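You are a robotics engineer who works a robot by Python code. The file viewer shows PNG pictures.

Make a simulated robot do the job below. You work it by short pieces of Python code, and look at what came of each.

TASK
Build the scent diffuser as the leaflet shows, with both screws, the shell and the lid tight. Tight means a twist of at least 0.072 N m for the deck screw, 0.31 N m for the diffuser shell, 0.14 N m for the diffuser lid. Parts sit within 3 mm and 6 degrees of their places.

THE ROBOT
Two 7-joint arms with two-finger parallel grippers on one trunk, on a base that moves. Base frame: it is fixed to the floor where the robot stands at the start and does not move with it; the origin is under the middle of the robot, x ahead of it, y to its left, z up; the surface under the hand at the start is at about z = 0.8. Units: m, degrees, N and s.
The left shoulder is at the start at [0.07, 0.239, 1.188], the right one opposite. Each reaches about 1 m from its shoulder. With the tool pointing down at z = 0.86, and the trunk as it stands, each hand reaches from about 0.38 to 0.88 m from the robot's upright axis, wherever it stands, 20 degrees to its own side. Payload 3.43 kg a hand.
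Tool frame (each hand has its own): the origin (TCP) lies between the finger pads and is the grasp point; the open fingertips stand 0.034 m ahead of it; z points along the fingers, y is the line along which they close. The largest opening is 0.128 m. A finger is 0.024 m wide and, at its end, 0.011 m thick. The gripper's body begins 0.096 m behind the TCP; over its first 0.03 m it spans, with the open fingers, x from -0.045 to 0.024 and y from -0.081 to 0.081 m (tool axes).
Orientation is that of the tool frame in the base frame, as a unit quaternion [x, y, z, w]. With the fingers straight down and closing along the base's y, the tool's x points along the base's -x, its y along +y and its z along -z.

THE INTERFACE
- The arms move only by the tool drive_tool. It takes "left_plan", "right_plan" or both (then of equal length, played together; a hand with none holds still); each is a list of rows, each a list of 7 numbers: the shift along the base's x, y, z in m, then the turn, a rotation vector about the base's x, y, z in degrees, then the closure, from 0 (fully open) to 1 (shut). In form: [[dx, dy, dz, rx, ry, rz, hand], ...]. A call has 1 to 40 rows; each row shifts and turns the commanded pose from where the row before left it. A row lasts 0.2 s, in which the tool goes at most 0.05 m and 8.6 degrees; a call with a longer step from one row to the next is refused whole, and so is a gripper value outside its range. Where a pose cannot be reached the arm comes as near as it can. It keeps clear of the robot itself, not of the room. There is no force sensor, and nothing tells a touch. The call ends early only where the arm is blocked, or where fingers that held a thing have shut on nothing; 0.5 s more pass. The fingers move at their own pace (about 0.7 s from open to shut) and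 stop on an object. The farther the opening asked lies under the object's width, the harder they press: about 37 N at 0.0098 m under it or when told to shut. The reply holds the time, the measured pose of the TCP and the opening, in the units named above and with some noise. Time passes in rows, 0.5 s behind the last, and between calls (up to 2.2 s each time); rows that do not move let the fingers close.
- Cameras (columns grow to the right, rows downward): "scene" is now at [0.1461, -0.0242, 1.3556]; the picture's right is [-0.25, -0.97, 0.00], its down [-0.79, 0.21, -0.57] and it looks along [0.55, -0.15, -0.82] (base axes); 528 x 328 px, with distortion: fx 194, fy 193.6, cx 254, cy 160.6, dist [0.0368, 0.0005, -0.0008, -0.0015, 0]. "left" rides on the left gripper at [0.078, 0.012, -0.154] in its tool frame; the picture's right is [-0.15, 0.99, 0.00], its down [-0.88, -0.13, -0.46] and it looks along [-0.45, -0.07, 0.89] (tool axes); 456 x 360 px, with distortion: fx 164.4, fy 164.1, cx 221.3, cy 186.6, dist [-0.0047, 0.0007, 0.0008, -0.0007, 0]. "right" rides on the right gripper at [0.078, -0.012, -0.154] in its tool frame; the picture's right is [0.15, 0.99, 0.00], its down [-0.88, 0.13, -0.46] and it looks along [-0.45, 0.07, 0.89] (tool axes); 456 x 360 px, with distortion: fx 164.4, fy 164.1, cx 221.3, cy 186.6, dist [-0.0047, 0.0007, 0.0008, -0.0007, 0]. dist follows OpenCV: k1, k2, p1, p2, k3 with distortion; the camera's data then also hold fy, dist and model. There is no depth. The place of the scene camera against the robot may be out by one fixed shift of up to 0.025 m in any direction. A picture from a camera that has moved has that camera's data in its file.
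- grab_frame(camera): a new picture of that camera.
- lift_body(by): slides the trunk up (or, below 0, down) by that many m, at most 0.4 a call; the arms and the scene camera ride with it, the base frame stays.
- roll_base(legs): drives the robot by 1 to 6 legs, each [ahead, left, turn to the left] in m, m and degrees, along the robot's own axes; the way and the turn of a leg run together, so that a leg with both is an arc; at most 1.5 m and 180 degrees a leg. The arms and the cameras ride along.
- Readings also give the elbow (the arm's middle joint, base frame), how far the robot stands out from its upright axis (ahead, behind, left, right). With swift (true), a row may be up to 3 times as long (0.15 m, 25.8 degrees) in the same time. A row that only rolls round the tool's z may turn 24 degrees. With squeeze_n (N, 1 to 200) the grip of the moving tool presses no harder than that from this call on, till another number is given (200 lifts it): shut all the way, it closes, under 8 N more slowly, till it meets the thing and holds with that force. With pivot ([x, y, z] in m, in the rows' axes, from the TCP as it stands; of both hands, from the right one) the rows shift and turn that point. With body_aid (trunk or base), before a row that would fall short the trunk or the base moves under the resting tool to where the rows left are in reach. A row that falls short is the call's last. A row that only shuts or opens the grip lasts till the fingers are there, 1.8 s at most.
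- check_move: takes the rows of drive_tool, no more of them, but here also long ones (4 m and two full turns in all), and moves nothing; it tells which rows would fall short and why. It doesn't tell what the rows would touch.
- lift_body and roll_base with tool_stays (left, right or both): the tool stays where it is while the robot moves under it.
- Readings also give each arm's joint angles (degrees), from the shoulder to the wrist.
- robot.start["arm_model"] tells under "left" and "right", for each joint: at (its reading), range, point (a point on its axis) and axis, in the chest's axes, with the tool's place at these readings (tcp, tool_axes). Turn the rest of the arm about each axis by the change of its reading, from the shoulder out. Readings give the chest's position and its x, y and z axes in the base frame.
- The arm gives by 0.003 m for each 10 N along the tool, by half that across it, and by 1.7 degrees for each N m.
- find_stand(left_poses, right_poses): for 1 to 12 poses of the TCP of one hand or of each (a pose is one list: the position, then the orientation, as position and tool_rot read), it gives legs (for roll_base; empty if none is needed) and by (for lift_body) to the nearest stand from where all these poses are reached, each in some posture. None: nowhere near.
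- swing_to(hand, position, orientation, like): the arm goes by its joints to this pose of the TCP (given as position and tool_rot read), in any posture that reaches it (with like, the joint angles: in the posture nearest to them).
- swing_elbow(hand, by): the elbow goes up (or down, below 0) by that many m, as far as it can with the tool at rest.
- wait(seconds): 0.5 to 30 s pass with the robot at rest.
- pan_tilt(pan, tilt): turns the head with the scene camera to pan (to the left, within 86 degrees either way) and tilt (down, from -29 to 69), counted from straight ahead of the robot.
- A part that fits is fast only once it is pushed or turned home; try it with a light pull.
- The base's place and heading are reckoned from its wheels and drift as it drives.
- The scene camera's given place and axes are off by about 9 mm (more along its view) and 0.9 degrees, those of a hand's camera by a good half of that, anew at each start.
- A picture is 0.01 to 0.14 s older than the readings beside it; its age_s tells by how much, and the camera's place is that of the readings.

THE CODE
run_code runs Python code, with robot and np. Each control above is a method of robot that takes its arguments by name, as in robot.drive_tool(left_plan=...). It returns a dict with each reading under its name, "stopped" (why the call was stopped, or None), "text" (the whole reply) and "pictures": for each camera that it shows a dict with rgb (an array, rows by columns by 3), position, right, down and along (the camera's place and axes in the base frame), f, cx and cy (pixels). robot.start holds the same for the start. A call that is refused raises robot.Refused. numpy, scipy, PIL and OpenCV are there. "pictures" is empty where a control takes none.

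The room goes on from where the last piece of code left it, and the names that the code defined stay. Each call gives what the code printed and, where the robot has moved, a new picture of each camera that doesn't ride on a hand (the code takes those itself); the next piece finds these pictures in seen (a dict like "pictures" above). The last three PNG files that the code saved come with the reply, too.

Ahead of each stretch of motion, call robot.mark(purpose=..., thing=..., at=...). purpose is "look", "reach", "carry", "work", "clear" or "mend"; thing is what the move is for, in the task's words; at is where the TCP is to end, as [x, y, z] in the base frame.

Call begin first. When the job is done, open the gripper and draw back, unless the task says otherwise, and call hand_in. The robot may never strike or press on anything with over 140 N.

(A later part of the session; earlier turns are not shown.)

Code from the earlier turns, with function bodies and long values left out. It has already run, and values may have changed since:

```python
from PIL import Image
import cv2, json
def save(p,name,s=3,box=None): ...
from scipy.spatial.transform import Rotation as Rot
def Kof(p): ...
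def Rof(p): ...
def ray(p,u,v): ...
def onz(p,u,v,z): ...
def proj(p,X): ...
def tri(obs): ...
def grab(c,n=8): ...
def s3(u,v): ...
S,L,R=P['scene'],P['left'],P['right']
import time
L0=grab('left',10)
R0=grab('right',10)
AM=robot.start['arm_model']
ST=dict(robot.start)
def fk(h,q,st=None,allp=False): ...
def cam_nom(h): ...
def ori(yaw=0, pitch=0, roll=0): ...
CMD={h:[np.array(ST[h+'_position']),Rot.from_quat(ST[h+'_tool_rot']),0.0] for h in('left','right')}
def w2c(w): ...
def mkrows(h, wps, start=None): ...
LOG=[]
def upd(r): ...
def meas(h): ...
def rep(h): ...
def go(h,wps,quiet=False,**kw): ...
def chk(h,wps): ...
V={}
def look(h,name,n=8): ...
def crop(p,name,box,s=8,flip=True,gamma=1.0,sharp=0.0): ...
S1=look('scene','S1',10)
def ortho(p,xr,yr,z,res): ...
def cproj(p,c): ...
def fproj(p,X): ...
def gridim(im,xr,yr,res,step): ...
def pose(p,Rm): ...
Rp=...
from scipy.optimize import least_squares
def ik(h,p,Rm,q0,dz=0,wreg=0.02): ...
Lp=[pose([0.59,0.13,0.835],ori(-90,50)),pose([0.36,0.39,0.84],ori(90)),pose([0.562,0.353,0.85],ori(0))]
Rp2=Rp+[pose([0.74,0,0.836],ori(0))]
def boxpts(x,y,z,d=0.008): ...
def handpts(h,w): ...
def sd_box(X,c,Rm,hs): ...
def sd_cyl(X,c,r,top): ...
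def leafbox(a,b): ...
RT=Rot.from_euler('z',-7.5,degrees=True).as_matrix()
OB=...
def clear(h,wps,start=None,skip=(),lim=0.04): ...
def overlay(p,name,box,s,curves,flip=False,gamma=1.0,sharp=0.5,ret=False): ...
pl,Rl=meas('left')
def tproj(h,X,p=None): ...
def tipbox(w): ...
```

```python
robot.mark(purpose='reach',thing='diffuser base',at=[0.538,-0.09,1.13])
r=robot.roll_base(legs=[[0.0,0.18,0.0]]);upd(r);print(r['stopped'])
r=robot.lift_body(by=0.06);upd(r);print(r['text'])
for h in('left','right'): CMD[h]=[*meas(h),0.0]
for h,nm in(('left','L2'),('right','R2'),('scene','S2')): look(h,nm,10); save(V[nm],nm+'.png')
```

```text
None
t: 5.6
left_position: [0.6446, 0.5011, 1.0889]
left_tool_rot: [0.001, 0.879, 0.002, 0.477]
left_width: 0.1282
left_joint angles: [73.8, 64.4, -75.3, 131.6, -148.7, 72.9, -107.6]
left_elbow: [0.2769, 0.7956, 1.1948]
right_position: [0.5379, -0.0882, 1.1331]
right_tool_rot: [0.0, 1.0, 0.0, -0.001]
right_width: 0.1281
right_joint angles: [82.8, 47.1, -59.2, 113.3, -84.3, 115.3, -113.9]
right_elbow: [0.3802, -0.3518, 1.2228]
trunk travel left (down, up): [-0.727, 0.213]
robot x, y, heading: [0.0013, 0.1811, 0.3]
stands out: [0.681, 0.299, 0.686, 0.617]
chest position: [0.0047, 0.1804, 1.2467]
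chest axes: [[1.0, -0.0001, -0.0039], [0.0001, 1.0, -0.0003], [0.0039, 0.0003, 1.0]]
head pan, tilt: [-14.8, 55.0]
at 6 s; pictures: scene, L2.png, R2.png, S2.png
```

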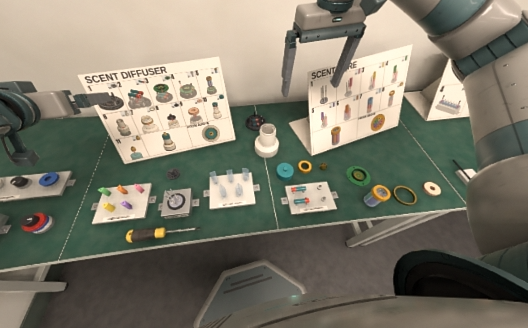

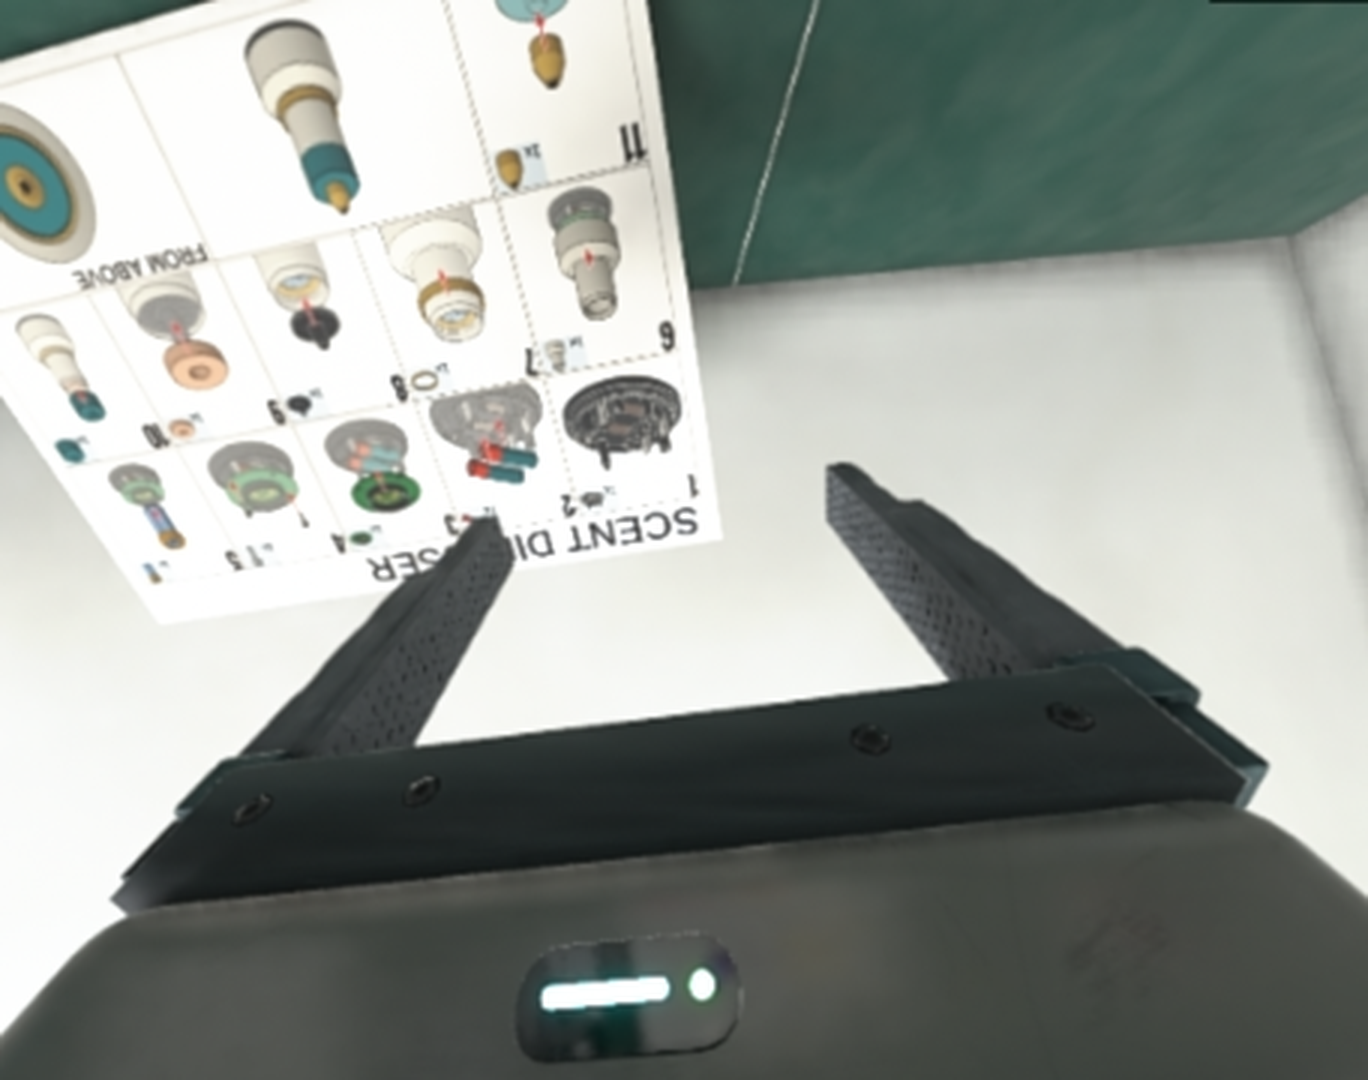

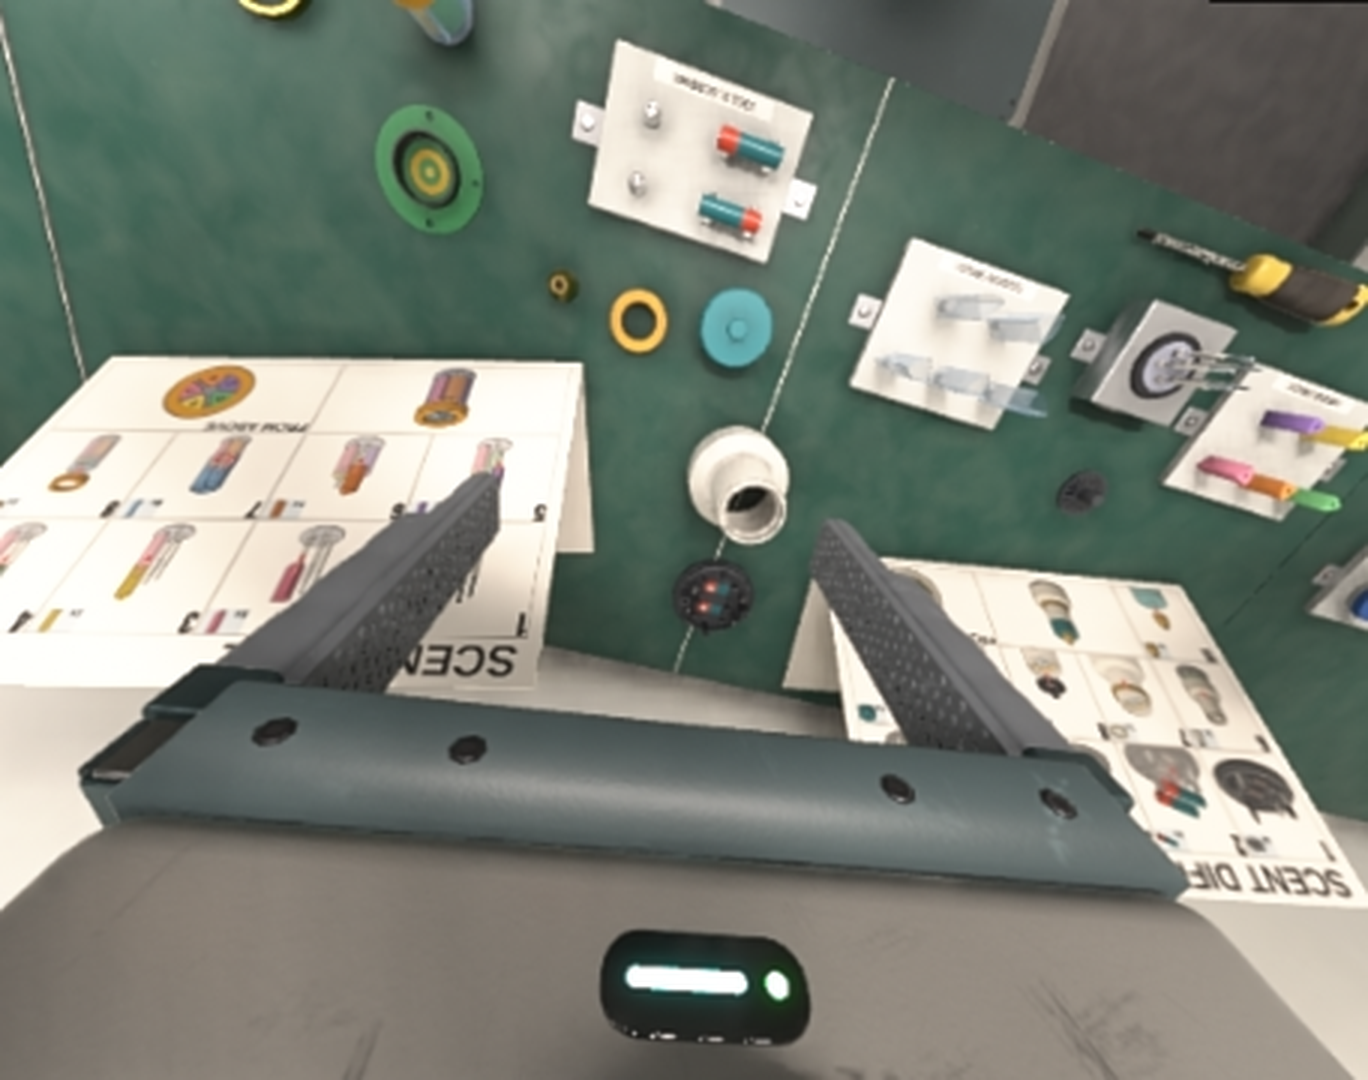

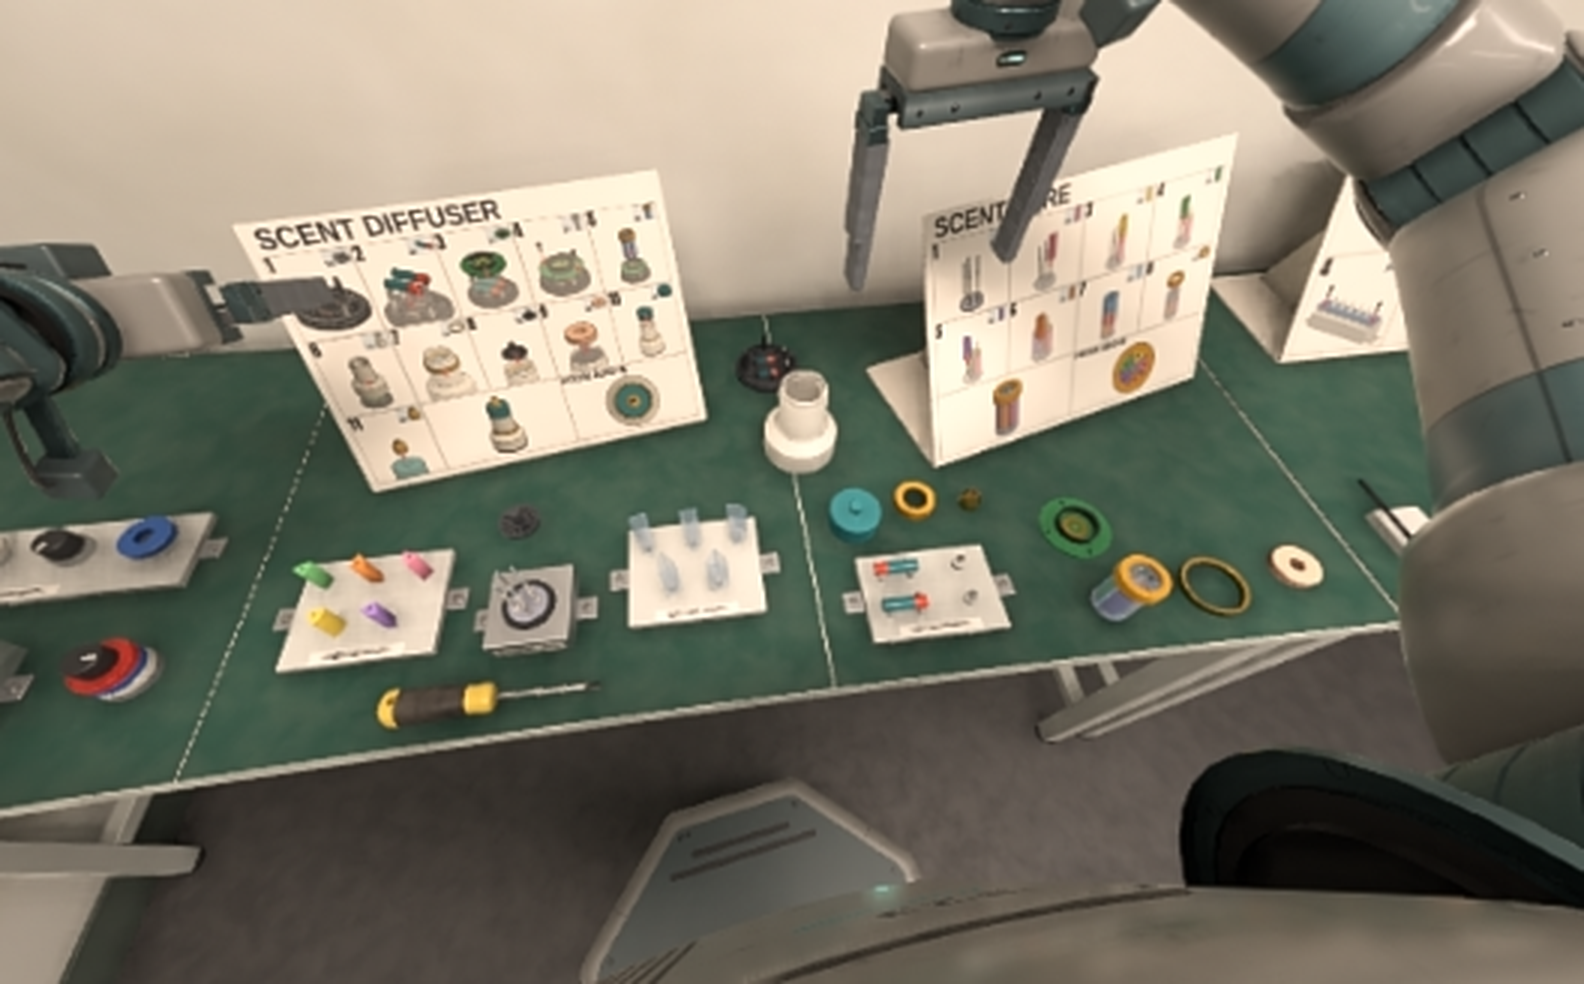

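```python
def go2(wl,wr,**kw):
    rl,el=mkrows('left',wl);rr,er=mkrows('right',wr)
    while len(rl)<len(rr): rl.append([0]*6+[el[2]])
    while len(rr)<len(rl): rr.append([0]*6+[er[2]])
    for i in range(0,len(rl),40):
        r=robot.drive_tool(left_plan=rl[i:i+40],right_plan=rr[i:i+40],**kw);upd(r)
        if r['stopped']: print('STOP',r['text']);break
    CMD['left']=el;CMD['right']=er;LOG.append(('both',(el,er),{k:v for k,v in r.items() if k!='pictures'}));rep('left');rep('right');return r
def chk2(wl,wr):
    rl,el=mkrows('left',wl);rr,er=mkrows('right',wr)
    while len(rl)<len(rr): rl.append([0]*6+[el[2]])
    while len(rr)<len(rl): rr.append([0]*6+[er[2]])
    print(len(rl),robot.check_move(left_plan=rl[:40],right_plan=rr[:40])['text'])
wl=[dict(p=[0.56,0.39,0.97],R=ori(62,-10),n=11),dict(p=[0.585,0.27,0.90],R=ori(90,-60),n=8)]
wr=[dict(p=[0.66,-0.015,1.0],R=ori(-10),n=11),dict(p=[0.738,-0.004,0.90],R=ori(-10),n=8,c=w2c(.115))]
clear('left',wl+[dict(p=[0.59,0.135,0.826],c=w2c(.11))]);clear('right',wr+[dict(p=[0.738,-0.004,0.836])])
chk2(wl+[dict(p=[0.59,0.135,0.826],n=4)],wr+[dict(p=[0.738,-0.004,0.836],n=4)])
```

```text
left 23 rows; near: {'frame': (0.021, 'finger', 13), 'leafL': (0.004, 'finger', 22), 'sleeves': (0.007, 'body', 22), 'sltray': (0.008, 'finger', 22), 'table': (-0.001, 'finger', 22), 'fix': (0.034, 'body', 21)}
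right 21 rows; near: {'leafR': (0.03, 'finger', 6), 'leafL': (0.028, 'body', 20), 'table': (0.002, 'finger', 20)}
23 every row is in reach
at 6 s; pictures: scene
```

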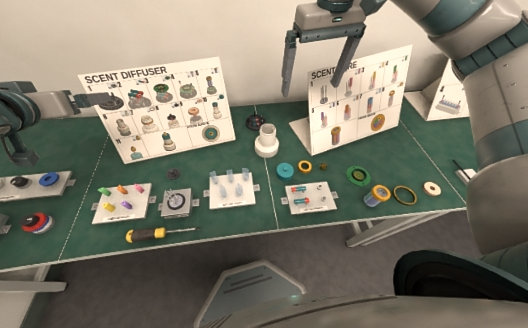

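```python
robot.mark(purpose='reach',thing='diffuser base',at=[0.738,-0.004,0.836])
r=go2([dict(p=[0.57,0.37,0.975],R=ori(70,-20),n=12)],[dict(p=[0.68,-0.012,0.985],R=ori(-10),n=12,c=w2c(.115))])
for h,nm in(('left','L3'),('right','R3')): look(h,nm,10); save(V[nm],nm+'.png',4,(0,0,456,260))
```

```text
left t 9.3 pos [0.5692 0.3711 0.9793] err mm [-0.8  1.1  4.3] rot err [ 0.32  0.02 -0.19] w 0.1282 q [66.0, 43.8, -62.3, 104.7, -88.3, 92.4, -53.0] stopped None
right t 9.3 pos [ 0.6781 -0.013   0.986 ] err mm [-1.9 -1.   1. ] rot err [-0.24 -0.09  0.02] w 0.1151 q [83.1, 32.6, -82.3, 86.4, -96.4, 93.5, -117.0] stopped None
at 9 s; pictures: scene, L3.png, R3.png
```

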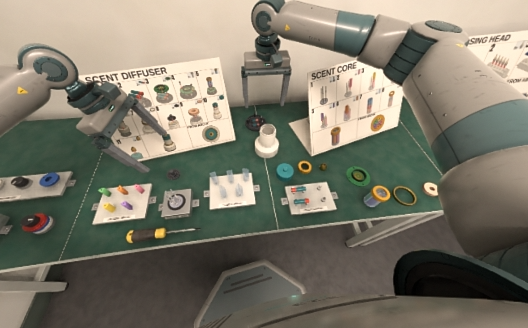

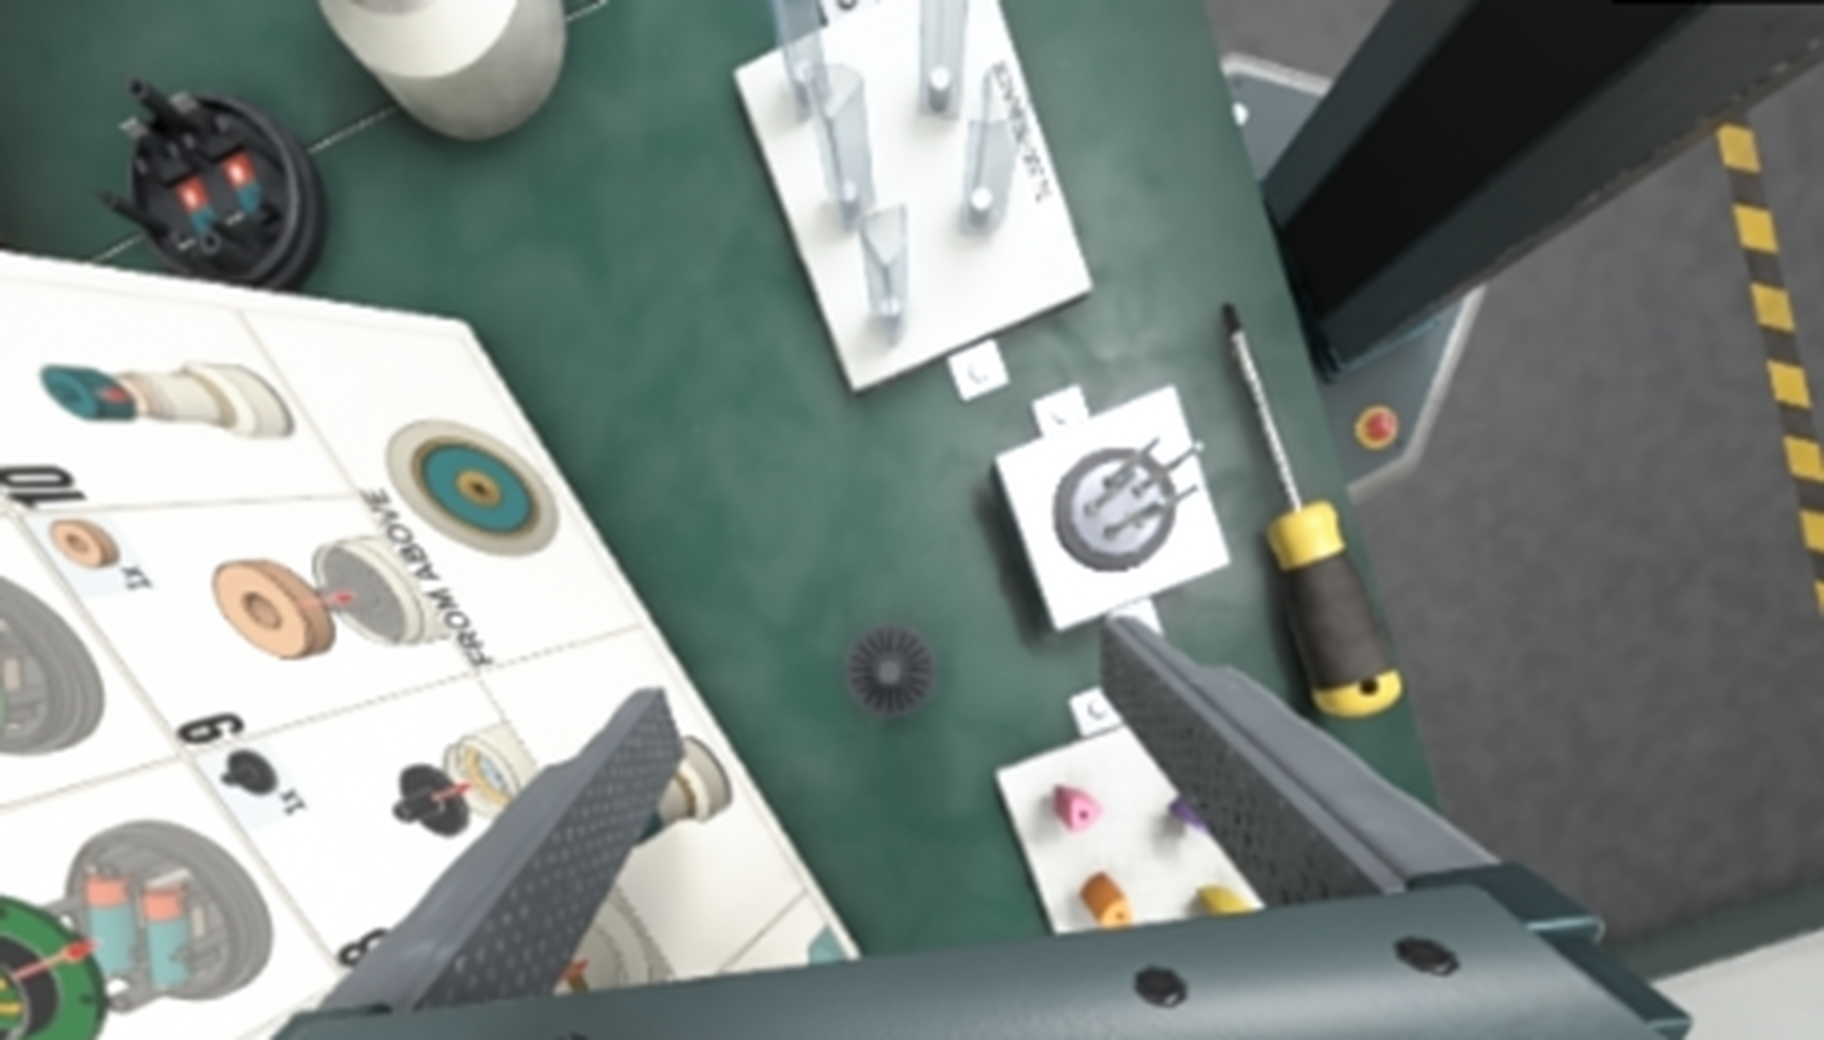

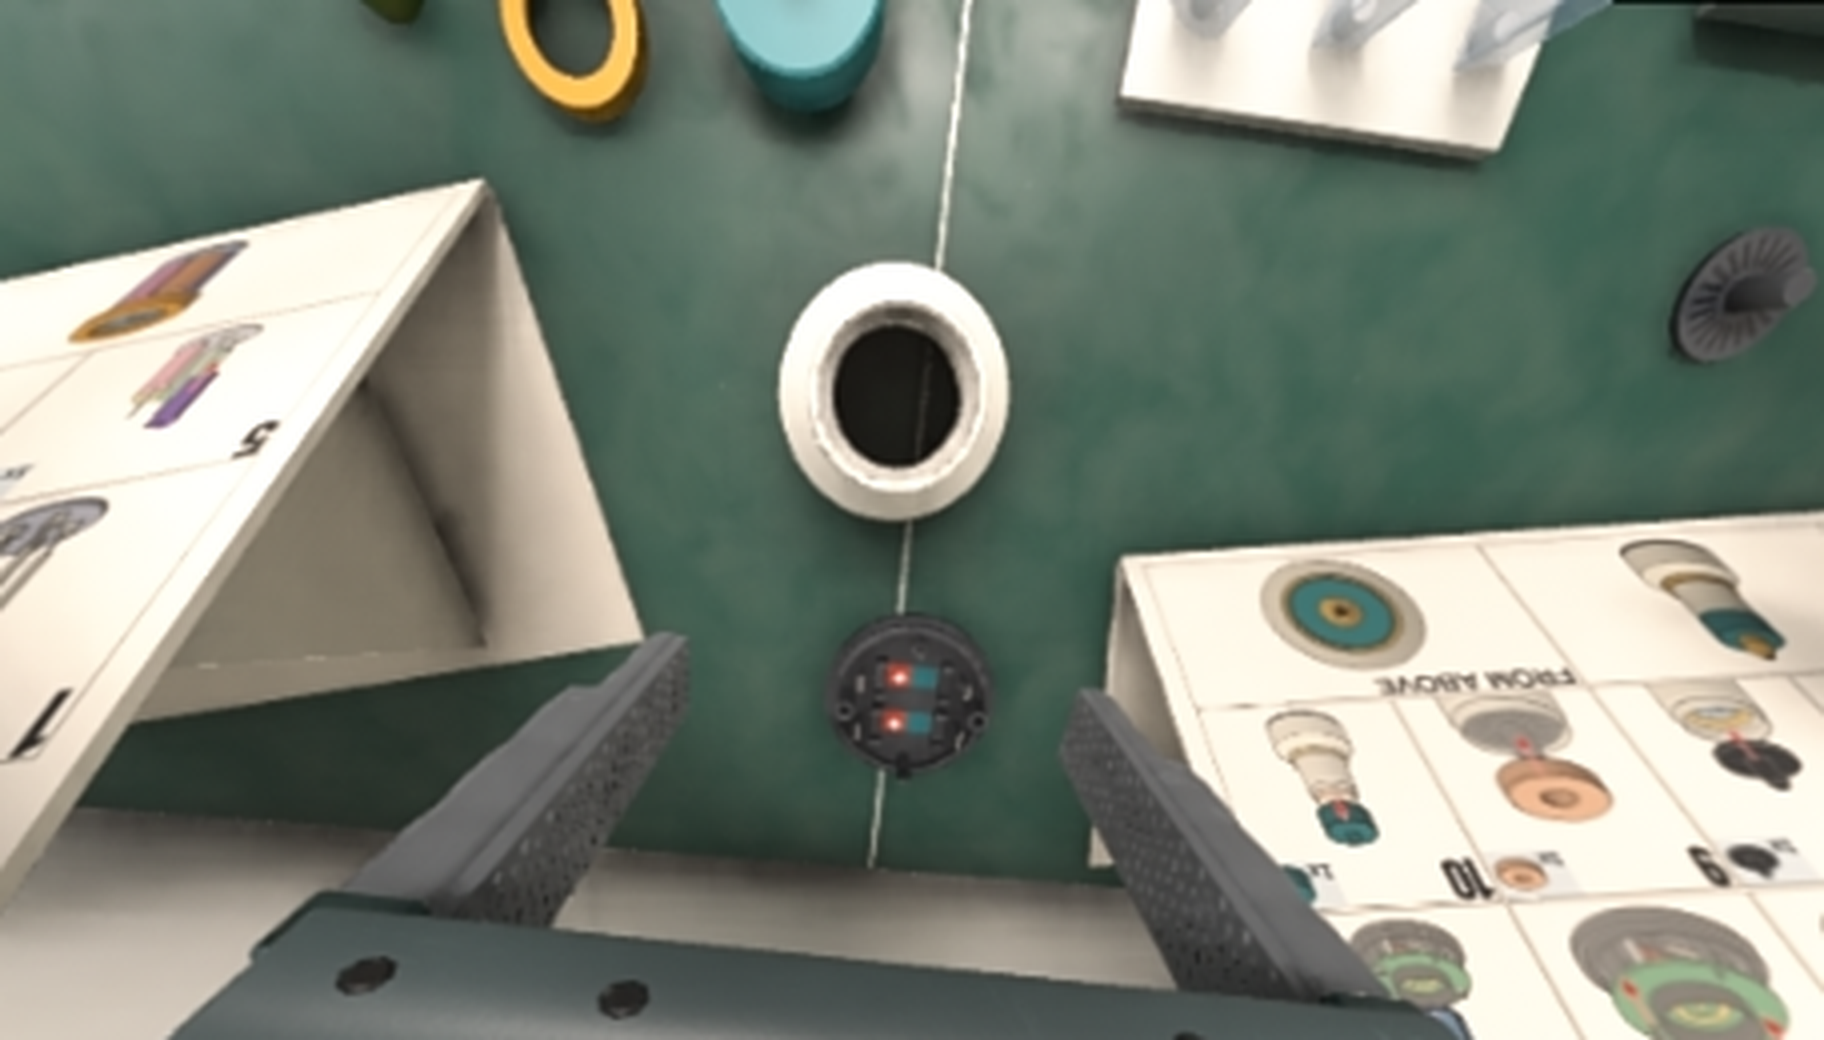

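```python
def viewmask(p):
    H,W=p['rgb'].shape[:2];m=np.ones((H,W),np.uint8);m[:3]=0;m[:,:2]=0;m[:,-2:]=0;m[-2:]=0
    h=p['hand']
    if h!='scene':
        w=p['st'][h+'_width']
        for k in(1,-1):
            X=np.vstack([boxpts((-.014,.014),(w/2-.003,w/2+.014),(0,.037)),boxpts((-.02,.02),(w/2-.003,w/2+.024),(-.096,0))])*[1,k,1]
            cv2.fillConvexPoly(m,cv2.convexHull(tproj(h,X).astype(np.int32)),0)
        poly=[(0,255),(70,247),(380,210),(456,240),(456,360),(0,360)] if h=='left' else [(0,245),(65,215),(360,245),(456,300),(456,360),(0,360)]
        cv2.fillPoly(m,[np.array(poly,np.int32)],0)
    for o in('left','right'):
        if o==h: continue
        Rm=Rot.from_quat(p['st'][o+'_tool_rot']);pp=np.array(p['st'][o+'_position']);hp=handpts(o,p['st'][o+'_width'])
        F=hp.pop('finger');hp['f1']=F[F[:,1]>0];hp['f2']=F[F[:,1]<=0]
        for X in hp.values():
            c=(Rm.apply(X)+pp-p['position'])@Rof(p);c=c[(c[:,2]>.02)&(np.hypot(c[:,0],c[:,1])<2.5*c[:,2])]
            if len(c)>3: cv2.fillConvexPoly(m,cv2.convexHull(cproj(p,c).astype(np.int32)),0)
    return m
def greenmask(p):
    f=cv2.GaussianBlur(p['flt'],(0,0),0.8);r,g,b=f[...,0],f[...,1],f[...,2]
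    m=(g>r*1.08)&(g>b*1.04)&(g<b*1.42)&(g<170)&(g>45)&(b>r*0.93)
    return cv2.erode(m.astype(np.uint8),np.ones((5,5),np.uint8))
ims=[]
for nm in['R2','R3','L3','L0']:
    p=dict(V[nm]);m=(viewmask(p)*greenmask(p)).astype(np.float32)
    p['flt']=np.dstack([p['flt'].mean(2),m,m]);o=ortho(p,(0.3,0.8),(-0.3,0.5),0.8,0.001)
    g,m=o[...,0],(o[...,1]>.9)*1.0
    hp=(cv2.GaussianBlur(g*m,(0,0),1.5)/(cv2.GaussianBlur(m,(0,0),1.5)+1e-6)-cv2.GaussianBlur(g*m,(0,0),10)/(cv2.GaussianBlur(m,(0,0),10)+1e-6))*m
    ims.append(np.clip(128+hp*25,0,255))
Image.fromarray(np.vstack([np.hstack(ims[:2]),np.hstack(ims[2:])]).astype(np.uint8)).save('a.png')
for nm,p in V.items():
    h=p['hand']
    if h=='scene':continue
    Rt=Rot.from_quat(p['st'][h+'_tool_rot']).as_matrix();t,Rc=cam_nom(h)
    print(nm,Rt.T@(p['position']-p['st'][h+'_position'])-t,np.degrees(Rot.from_matrix(Rt.T@Rof(p)@Rc.T).as_rotvec()), p['position']-Rof(p)@Rc.T@t)
```

```text
L0 [-0.0006 -0.001  -0.0005] [ 0.031   0.104  -0.1929] [0.4827 0.2003 1.0966]
R0 [-0.0008  0.0002 -0.0002] [ 0.0237 -0.1411  0.3886] [ 0.5385 -0.2711  1.0729]
L1 [-0.      0.0007  0.001 ] [ 0.0053  0.2013 -0.3433] [0.6468 0.3206 1.0301]
L2 [-0.0005  0.0001  0.0002] [ 0.0686  0.0495 -0.3942] [0.645  0.5016 1.0891]
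R2 [-0.0003  0.0004 -0.0002] [0.0289 0.0325 0.2396] [ 0.5381 -0.0882  1.1333]
L3 [ 0.0003 -0.0005  0.0003] [-0.0367  0.0141 -0.3148] [0.569  0.3708 0.9791]
R3 [-0.0009  0.0002 -0.0001] [0.0357 0.036  0.2945] [ 0.6789 -0.0134  0.9861]
at 9 s; pictures: a.png
```

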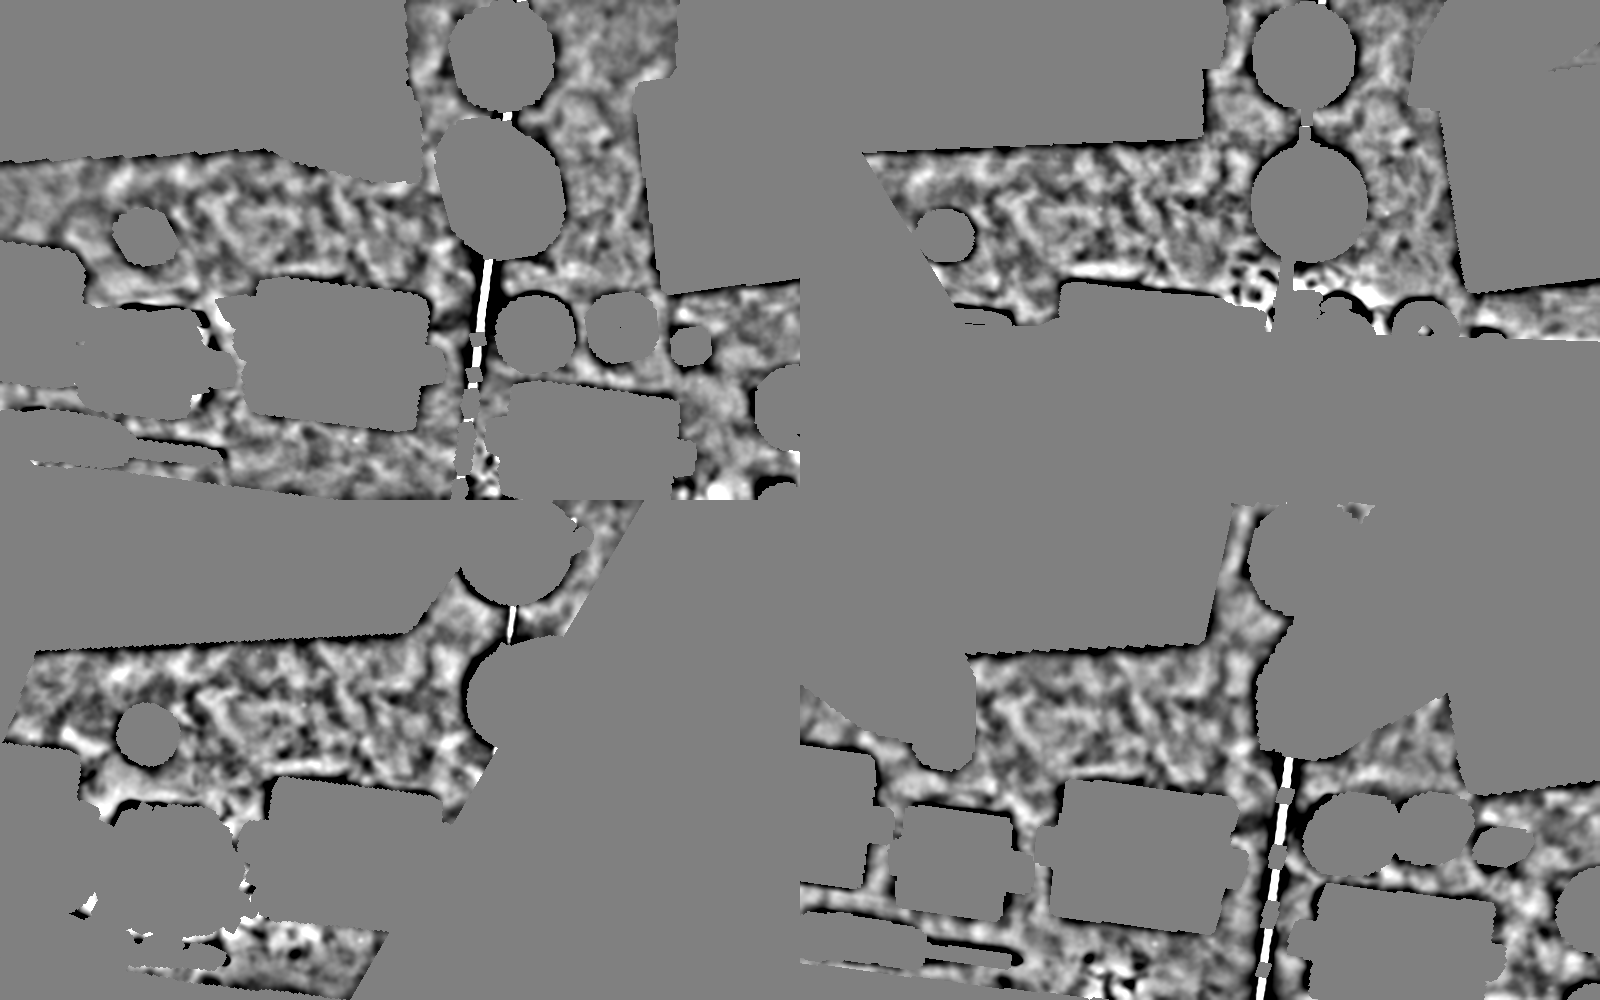

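```python
def cam_nom(h):
    s=1 if h=='left' else -1
    t=np.array([0.0777,0.0116*s,-0.1538]); al=-t/np.linalg.norm(t)
    rt=np.array([-t[1],t[0],0]);rt/=np.linalg.norm(rt); dn=np.cross(al,rt)
    return t,np.array([rt,dn,al]).T
def rv(x): return Rot.from_rotvec(np.radians(x)).as_matrix()
CAL={'left':np.zeros(7),'right':np.zeros(7),'scene':np.zeros(7),'odo':np.zeros(3),'T':np.zeros(1),'LL':np.zeros(3),'LR':np.zeros(3)}
EP0=('L0','R0','S0','L1','S1')
def prep(nm):
    p=V[nm]
    if 'pos0' in p: return
    p['name']=nm;p['pos0']=np.array(p['position']);p['R0']=Rot.from_matrix(Rof(p)).as_matrix();p['f0']=(p['f'],p['fy']);CAL[nm]=np.zeros(6)
    if p['hand']!='scene':
        t,Rc=cam_nom(p['hand']);p['Rt0']=p['R0']@Rc.T;p['tcp0']=p['pos0']-p['Rt0']@t
    else: p['tcp0']=p['pos0'];p['Rt0']=p['R0']
    setv(nm);p['vm']=viewmask(p);p['gm']=greenmask(p)*p['vm']
def setv(nm):
    p=V[nm];c=CAL[p['hand']];d=CAL[nm]
    pos=p['pos0']+p['R0']@c[:3]*1e-3;Rm=p['R0']@rv(c[3:6])
    D=rv(d[3:]);t=p['tcp0']+d[:3]*1e-3;pos=t+D@(pos-p['tcp0']);Rm=D@Rm;p['tcp']=t;p['Rt']=D@p['Rt0']
    if nm in EP0:
        o=CAL['odo'];D=rv([0,0,o[2]]);pos=D@pos+np.r_[o[:2]*1e-3,0];Rm=D@Rm
    p['position']=pos;p['right'],p['down'],p['along']=Rm.T;p['f']=p['f0'][0]*(1+c[6]/100);p['fy']=p['f0'][1]*(1+c[6]/100)
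def plane(k):
    if k=='T': return np.array([0,0,.8+CAL['T'][0]*1e-3]),np.eye(3)
    o=PL0[k];d=CAL[k];Rm=o[2]@rv([d[1],d[2],0]);return o[1]+o[2][:,2]*d[0]*1e-3,Rm
PL0={'LL':OB['leafL'],'LR':OB['leafR']}
def rays(p,uv):
    n=cv2.undistortPoints(np.array(uv,float).reshape(-1,1,2),Kof(p),np.array(p['dist'],float))[:,0]
    d=np.c_[n,np.ones(len(n))]@Rof(p).T;return d/np.linalg.norm(d,axis=1)[:,None]
RES=0.001
GR={'T':((0.2,0.88),(-0.7,0.75)),'LL':((-.21,.21),(-.15,.15)),'LR':((-.21,.21),(-.15,.15))}
def rect(nm,k):
    p=V[nm];o,Rm=plane(k);a=np.arange(*GR[k][0],RES);b=np.arange(*GR[k][1],RES);A,B=np.meshgrid(a,b,indexing='ij')
    X=o+A.reshape(-1,1)*Rm[:,0]+B.reshape(-1,1)*Rm[:,1];c=(X-p['position'])@Rof(p);ok=(c[:,2]>.03)&(np.hypot(c[:,0],c[:,1])<2*c[:,2]);c[~ok]=[5,5,1]
    uv=cproj(p,c).reshape(*A.shape,2).astype(np.float32)
    g=cv2.remap(p['flt'].mean(2),uv[...,0],uv[...,1],cv2.INTER_CUBIC)
    m=p['gm'] if k=='T' else p['vm']
    m=(cv2.remap(m.astype(np.float32),uv[...,0],uv[...,1],cv2.INTER_LINEAR)>.99).astype(np.float32)
    if k=='T':
        m[np.abs((B-0.003)+(A-0.59)*0.1317)<0.012]=0; m=cv2.erode(m,np.ones((7,7),np.uint8))
    G=lambda s:cv2.GaussianBlur(g*m,(0,0),s)/(cv2.GaussianBlur(m,(0,0),s)+1e-6)
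    hp=(G(1.6)-G(7))*m
    if k=='T': hp=np.clip(hp,-4,4)
    d=X-p['position'];r_=np.linalg.norm(d,axis=1);res=(c[:,2]/p['f']*np.sqrt(np.abs(c[:,2]/(d@Rm[:,2])))).reshape(A.shape)
    return hp.astype(np.float32),m,res,a,b
def match(names,sr=8,step=36,hw=22,only=None):
    obs=[];pid=0
    for k in('T','LL','LR'):
        Q={nm:rect(nm,k) for nm in names if not(k=='T' and V[nm]['hand']=='scene' and False)};o,Rm=plane(k);a,b=Q[names[0]][3:]
        for i in range(hw+sr,len(a)-hw-sr-1,step):
            for j in range(hw+sr,len(b)-hw-sr-1,step):
                sl=np.s_[i-hw:i+hw+1,j-hw:j+hw+1];big=np.s_[i-hw-sr:i+hw+sr+1,j-hw-sr:j+hw+sr+1]
                vs=[(q[2][i,j]/q[1][sl].mean()**3,nm) for nm,q in Q.items() if q[1][sl].mean()>(.6 if k=='T' else .97) and q[2][i,j]<.005 and q[1][i,j]>0]
                if len(vs)<2: continue
                vs.sort();bestl=[]
                for _,ref in vs[:3]:
                    T=Q[ref][0][sl];M=Q[ref][1][sl];lst=[]
                    if k!='T':
                        gx,gy=np.gradient(T);ev=np.linalg.eigvalsh(np.cov(gx.ravel(),gy.ravel()))
                        if ev[0]<1.5: continue
                    for _,nm in vs:
                        if nm==ref: continue
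                        I=Q[nm][0][big];N=Q[nm][1][big];cc=lambda x,y:cv2.matchTemplate(x,y,cv2.TM_CCORR)
                        n=cc(N,M)+1e-3;si=cc(I,M);st=cc(N,T)
                        C=(cc(I,T)-si*st/n)/np.sqrt(np.maximum((cc(I*I,M)-si*si/n)*(cc(N,T*T)-st*st/n),1e-6))
                        y,x=np.unravel_index(C.argmax(),C.shape)
                        if C[y,x]<.8 or min(x,y)==0 or max(x,y)==2*sr or n[y,x]<.5*T.size: continue
                        gg=np.array([C[y+1,x]-C[y-1,x],C[y,x+1]-C[y,x-1]])/2;hxy=(C[y+1,x+1]+C[y-1,x-1]-C[y+1,x-1]-C[y-1,x+1])/4
                        Hh=np.array([[C[y+1,x]+C[y-1,x]-2*C[y,x],hxy],[hxy,C[y,x+1]+C[y,x-1]-2*C[y,x]]]);dd=-np.linalg.solve(Hh,gg)
                        if np.abs(dd).max()>1: continue
                        lst.append((nm,(y-sr+dd[0])*RES,(x-sr+dd[1])*RES))
                    if len(lst)+1>len(bestl) and lst: bestl=lst+[(ref,0,0)]
                    if len(bestl)>=.7*len(vs): break
                for nm,da,db in bestl:
                    X=o+(a[i]+da)*Rm[:,0]+(b[j]+db)*Rm[:,1];obs.append((pid,k,nm,*fproj(V[nm],X)[0],Q[nm][2][i,j]))
                if bestl: pid+=1
    return obs
PRI={'left':[4]*3+[.5]*3+[.3],'right':[4]*3+[.5]*3+[.3],'scene':[12]*3+[.9]*3+[.3],'odo':[4,4,.4],'T':[5],'LL':[10,3,3],'LR':[10,3,3]}
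EXTRA=[]
def ba(obs,free=None,sv=(0.7,0.12),show=True):
    names=sorted({o[2] for o in obs});keys=free or list(PRI)+names
    pid=np.array([o[0] for o in obs]);pk=np.array([o[1] for o in obs]);uv=np.array([o[3:5] for o in obs]);rs=np.array([o[5] for o in obs]);w=1/rs**2
    sig=np.hypot(0.15,np.where(pk=='T',.00035,.0002)/rs)
    idx={nm:np.array([i for i,o in enumerate(obs) if o[2]==nm]) for nm in names}
    pri=np.concatenate([PRI.get(k,[sv[0]]*3+[sv[1]]*3) for k in keys]);x0=np.concatenate([CAL[k] for k in keys]);rw=np.ones(len(obs))
    def resid(x):
        i=0
        for k in keys: CAL[k]=x[i:i+len(CAL[k])].copy();i+=len(CAL[k])
        O=np.zeros((len(obs),3));N=O.copy();X=O.copy()
        for k in('T','LL','LR'): o,Rm=plane(k);O[pk==k]=o;N[pk==k]=Rm[:,2]
        for nm,I in idx.items():
            setv(nm);p=V[nm];d=rays(p,uv[I]);X[I]=p['position']+d*(((O[I]-p['position'])*N[I]).sum(1)/(d*N[I]).sum(1))[:,None]
        ww=w*rw**2/sig**2;M=np.stack([np.bincount(pid,X[:,c]*ww) for c in range(3)],1)/(np.bincount(pid,ww)[:,None]+1e-12);e=np.zeros((len(obs),2))
        for nm,I in idx.items(): e[I]=fproj(V[nm],M[pid[I]])-uv[I]
        return e
    def f(x): return np.concatenate([(resid(x)*(rw/sig)[:,None]).ravel(),x/pri]+[g() for g in EXTRA])
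    for it in range(4):
        f0=f(x0);J=np.stack([(f(x0+1e-3*np.eye(len(x0))[i])-f0)/1e-3 for i in range(len(x0))],1)
        x0=x0-np.linalg.solve(J.T@J,J.T@f0);e=resid(x0);rw=1/np.sqrt(1+(np.linalg.norm(e,axis=1)/sig/1.5)**2)
    sd=np.sqrt(np.diag(np.linalg.inv(J.T@J)));i=0
    for nm in V:
        if 'pos0' in V[nm]: setv(nm)
    for k in keys:
        n=len(CAL[k])
        if show is True or k in show: print(k,CAL[k].round(2),'+-',sd[i:i+n].round(2),(len(idx[k]),round(float(np.median(np.linalg.norm(e[idx[k]],axis=1))),2)) if k in idx else '')
        i+=n
for nm in V: prep(nm)
t=time.time();OBS=match(list(V),sr=20);print(len(OBS),time.time()-t);ba(OBS,show=list(PRI))
OBS=match(list(V),sr=5); print(len(OBS),time.time()-t); ba(OBS); print(time.time()-t)
```

```text
1224 8.577035427093506
left [ 1.23  2.01  4.13 -0.33  0.06  0.64  0.27] +- [1.07 0.74 0.96 0.09 0.09 0.08 0.16] 
right [0.1  0.33 0.53 0.02 0.29 0.53 0.1 ] +- [1.56 0.99 1.14 0.08 0.08 0.11 0.16] 
scene [-8.11 -3.62 -6.94 -0.99  0.2  -0.04  0.21] +- [1.44 1.06 1.81 0.09 0.09 0.11 0.17] 
odo [-1.35 -0.4   0.04] +- [0.63 0.88 0.06] 
T [0.04] +- [1.2] 
LL [ 4.28  1.89 -0.32] +- [1.02 0.08 0.1 ] 
LR [ 0.04  1.91 -0.35] +- [1.25 0.12 0.11] 
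1307 14.489943504333496
left [ 1.72  1.99  3.7  -0.31  0.08  0.6   0.23] +- [1.06 0.72 0.91 0.08 0.09 0.08 0.13] 
right [ 0.06  0.55  0.57  0.07  0.29  0.51 -0.03] +- [1.55 0.98 1.1  0.08 0.08 0.11 0.14] 
scene [-7.82 -3.75 -8.15 -1.02  0.19 -0.08  0.26] +- [1.39 1.03 1.73 0.08 0.09 0.1  0.15] 
odo [-1.32 -0.56  0.03] +- [0.63 0.86 0.06] 
T [0.23] +- [1.19] 
LL [ 4.11  2.   -0.32] +- [1.01 0.07 0.09] 
LR [-0.01  2.11 -0.31] +- [1.23 0.09 0.1 ] 
L0 [-0.06  0.39  0.13  0.06  0.04 -0.02] +- [0.66 0.5  0.49 0.07 0.08 0.07] (105, 0.12)
L1 [-0.33 -0.41  0.2   0.   -0.04 -0.  ] +- [0.58 0.5  0.47 0.07 0.08 0.08] (62, 0.05)
L2 [ 0.49 -0.21 -0.25 -0.01 -0.04  0.06] +- [0.57 0.52 0.48 0.07 0.08 0.08] (66, 0.05)
L3 [-0.22  0.2  -0.09 -0.07 -0.09 -0.01] +- [0.65 0.59 0.55 0.08 0.09 0.08] (52, 0.1)
R0 [ 0.01 -0.11  0.38  0.04  0.07  0.04] +- [0.57 0.54 0.42 0.07 0.07 0.08] (134, 0.11)
R2 [ 0.06 -0.34  0.04 -0.01 -0.05 -0.11] +- [0.52 0.48 0.45 0.07 0.07 0.07] (170, 0.1)
R3 [ 0.03  0.45 -0.43 -0.01 -0.01  0.05] +- [0.57 0.5  0.47 0.07 0.07 0.07] (81, 0.1)
S0 [ 0.06  0.03 -0.1  -0.   -0.   -0.  ] +- [0.48 0.47 0.45 0.07 0.07 0.07] (197, 0.08)
S1 [ 0.29  0.09  0.11  0.    0.02 -0.01] +- [0.48 0.47 0.45 0.07 0.07 0.07] (201, 0.07)
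S2 [-0.34 -0.09  0.02 -0.    0.    0.01] +- [0.56 0.57 0.48 0.07 0.07 0.08] (239, 0.08)
15.061089992523193
at 9 s; pictures: none, as the robot has not moved
```

```python
from scipy.ndimage import map_coordinates
def circ(c,r,z,a0=0,a1=360,n=60,p=None):
    # with p: angles count from the direction to the camera
    off=0 if p is None else np.arctan2(*(p['position'][:2]-np.array(c[:2]))[::-1])
    a=off+np.radians(np.linspace(a0,a1,n,endpoint=(a1-a0)<360))
    return np.c_[c[0]+r*np.cos(a),c[1]+r*np.sin(a),a*0+z],np.c_[-np.sin(a),np.cos(a),a*0]
def seg(a,b,n=10):
    a=np.array(a,float);b=np.array(b,float);return a+np.linspace(0,1,n)[:,None]*(b-a),np.tile((b-a)/np.linalg.norm(b-a),(n,1))
def sil(a,b,r,p,n=10,r2=None):
    a=np.array(a,float);b=np.array(b,float);e=(b-a)/np.linalg.norm(b-a);d=p['position']-a;d=d-e*(d@e);D=np.linalg.norm(d);d/=D;s=np.cross(e,d);cs=min(r/D,.999);sn=np.sqrt(1-cs*cs);r2=r if r2 is None else r2
    return [seg(a+r*(cs*d+k*sn*s),b+r2*(cs*d+k*sn*s),n) for k in(1,-1)]
def cat(cs): return np.vstack([c[0] for c in cs]),np.vstack([c[1] for c in cs])
def edges(p,X,T,sr,ming=4,usemask=True):
    uv=fproj(p,X);t=fproj(p,X+T*1e-4)-uv;t/=np.linalg.norm(t,axis=1)[:,None]+1e-12;n=np.c_[-t[:,1],t[:,0]]
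    s=np.arange(-sr-.7,sr+.71,.1);Q=uv[:,None]+s[None,:,None]*n[:,None]
    if 'spl' not in p:
        from scipy.ndimage import spline_filter
        p['spl']=[spline_filter(p['flt'][...,c].astype(float),3) for c in range(3)]
    I=np.stack([map_coordinates(p['spl'][c],[Q[...,1],Q[...,0]],order=3,prefilter=False,mode='nearest') for c in range(3)],-1)
    G=np.linalg.norm(I[:,14:]-I[:,:-14],axis=2)/1.4;k=G.argmax(1);g=G.max(1);ok=(k>0)&(k<G.shape[1]-1)&(g>ming)
    E=uv+s[7:-7][k][:,None]*n;H,W=p['flt'].shape[:2];ok&=(E[:,0]>1)&(E[:,0]<W-2)&(E[:,1]>2)&(E[:,1]<H-2)
    if usemask: ok&=p['vm'][np.clip(E[:,1].round().astype(int),0,H-1),np.clip(E[:,0].round().astype(int),0,W-1)]>0
    if 'xm' in p: ok&=p['xm'][np.clip(E[:,1].round().astype(int),0,H-1),np.clip(E[:,0].round().astype(int),0,W-1)]>0
    return E,n,ok,g
def fit(model,x0,names,fixed=(),srs=(3,2,1.3,1,1),ming=4,out='a.png',usemask=True,gamma=.8,pad=8,prior=None,size=600):
    x=dict(x0);ks=[k for k in x if k not in fixed];ps=[V[n] if isinstance(n,str) else n for n in names];prior=prior or {}
    sd=np.zeros(len(ks));Es=None
    for sr in srs:
        Es=[edges(p,*cat(model(x,p)),sr,ming,usemask) for p in ps]
        def f(v):
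            y={**x,**dict(zip(ks,v))}
            return np.concatenate([(((fproj(p,cat(model(y,p))[0])-E)*n).sum(1)*np.minimum(1,g/15))[ok] for p,(E,n,ok,g) in zip(ps,Es)]+[[(y[k]-x0[k])/prior.get(k,5 if k[0]=='a' else .02)*.2 for k in ks]])
        s=least_squares(f,[x[k] for k in ks],loss='cauchy',f_scale=max(.25,sr/4),x_scale=[1 if k[0]=='a' else 1e-3 for k in ks]);x.update(zip(ks,map(float,s.x)))
        sd=np.sqrt(np.diag(np.linalg.pinv(s.jac.T@s.jac)))*.3
    if Es: print('fit',', '.join('%s=%.4f(%.1f)'%(k,x[k],d*(1 if k[0]=='a' else 1e3)) for k,d in zip(ks,sd)),'med res',np.median(np.abs(s.fun)).round(2),'n',len(s.fun))
    if out:
        ims=[]
        for i,p in enumerate(ps):
            uv=fproj(p,cat(model(x,p))[0]);lo=np.maximum(uv.min(0),0)-pad;hi=np.minimum(uv.max(0),p['flt'].shape[1::-1])+pad;sc=max(2,int(size/max(hi-lo)))
            im=overlay(p,None,(*lo,*hi),sc,[uv]+([Es[i][0][Es[i][2]]] if Es else []),gamma=gamma,ret=True);c=np.zeros((size+20,size+20,3),np.uint8);im=im[:size+20,:size+20];c[:im.shape[0],:im.shape[1]]=im;ims.append(c)
        while len(ims)>3 and len(ims)%3: ims.append(ims[0]*0)
        Image.fromarray(np.vstack([np.hstack(ims[i:i+3]) for i in range(0,len(ims),3)])).save(out)
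    return x
def m_base(x,p):
    c=(x['x'],x['y']);return [circ(c,x['r'],x['z0'],-60,60,25,p),circ(c,x['r'],x['z1'],95,265,35,p)]
BASE=fit(m_base,dict(x=.739,y=0.0,r=.045,z0=.8,z1=.807),['R3','L3','L1','R2','L0'],fixed=('z0',),gamma=.55)
def m_shell(x,p):
    c=(x['x'],x['y']);D=np.linalg.norm(p['position'][:2]-c)
    if p['name']=='R3': return [circ(c,x['r'],x['z1']),circ(c,x['ri'],x['z2'])]
    return [circ(c,x['r'],x['z0'],-60,60,25,p)]+sil([*c,x['z0']+.004],[*c,x['z0']+.036],x['r'],p)+[circ(c,x['r'],x['z1'],90,125,8,p),circ(c,x['r'],x['z1'],-125,-90,8,p),circ(c,x['r'],x['z1'],-50,50,14,p),circ(c,x['rt'],x['z3'],100,260,20,p)]+sil([*c,x['z0']+.085],[*c,x['z0']+.105],x['rn'],p)
SHELL=fit(m_shell,dict(x=.591,y=-.017,r=.045,z0=.8,z1=.843,z2=.855,z3=.92,ri=.022,rt=.025,rn=.027),['R3','L3','R0','R2','S2','S0'],fixed=('z0','z2'),out='b.png')
```

```text
fit x=0.7386(0.2), y=0.0017(0.2), r=0.0422(0.2), z1=0.8140(0.4) med res 0.24 n 219
fit x=0.5963(0.1), y=-0.0059(0.1), r=0.0469(0.1), z1=0.8343(0.2), z3=0.9125(0.5), ri=0.0244(0.1), rt=0.0279(0.3), rn=0.0294(0.2) med res 0.1 n 582
at 9 s; pictures: a.png, b.png
```

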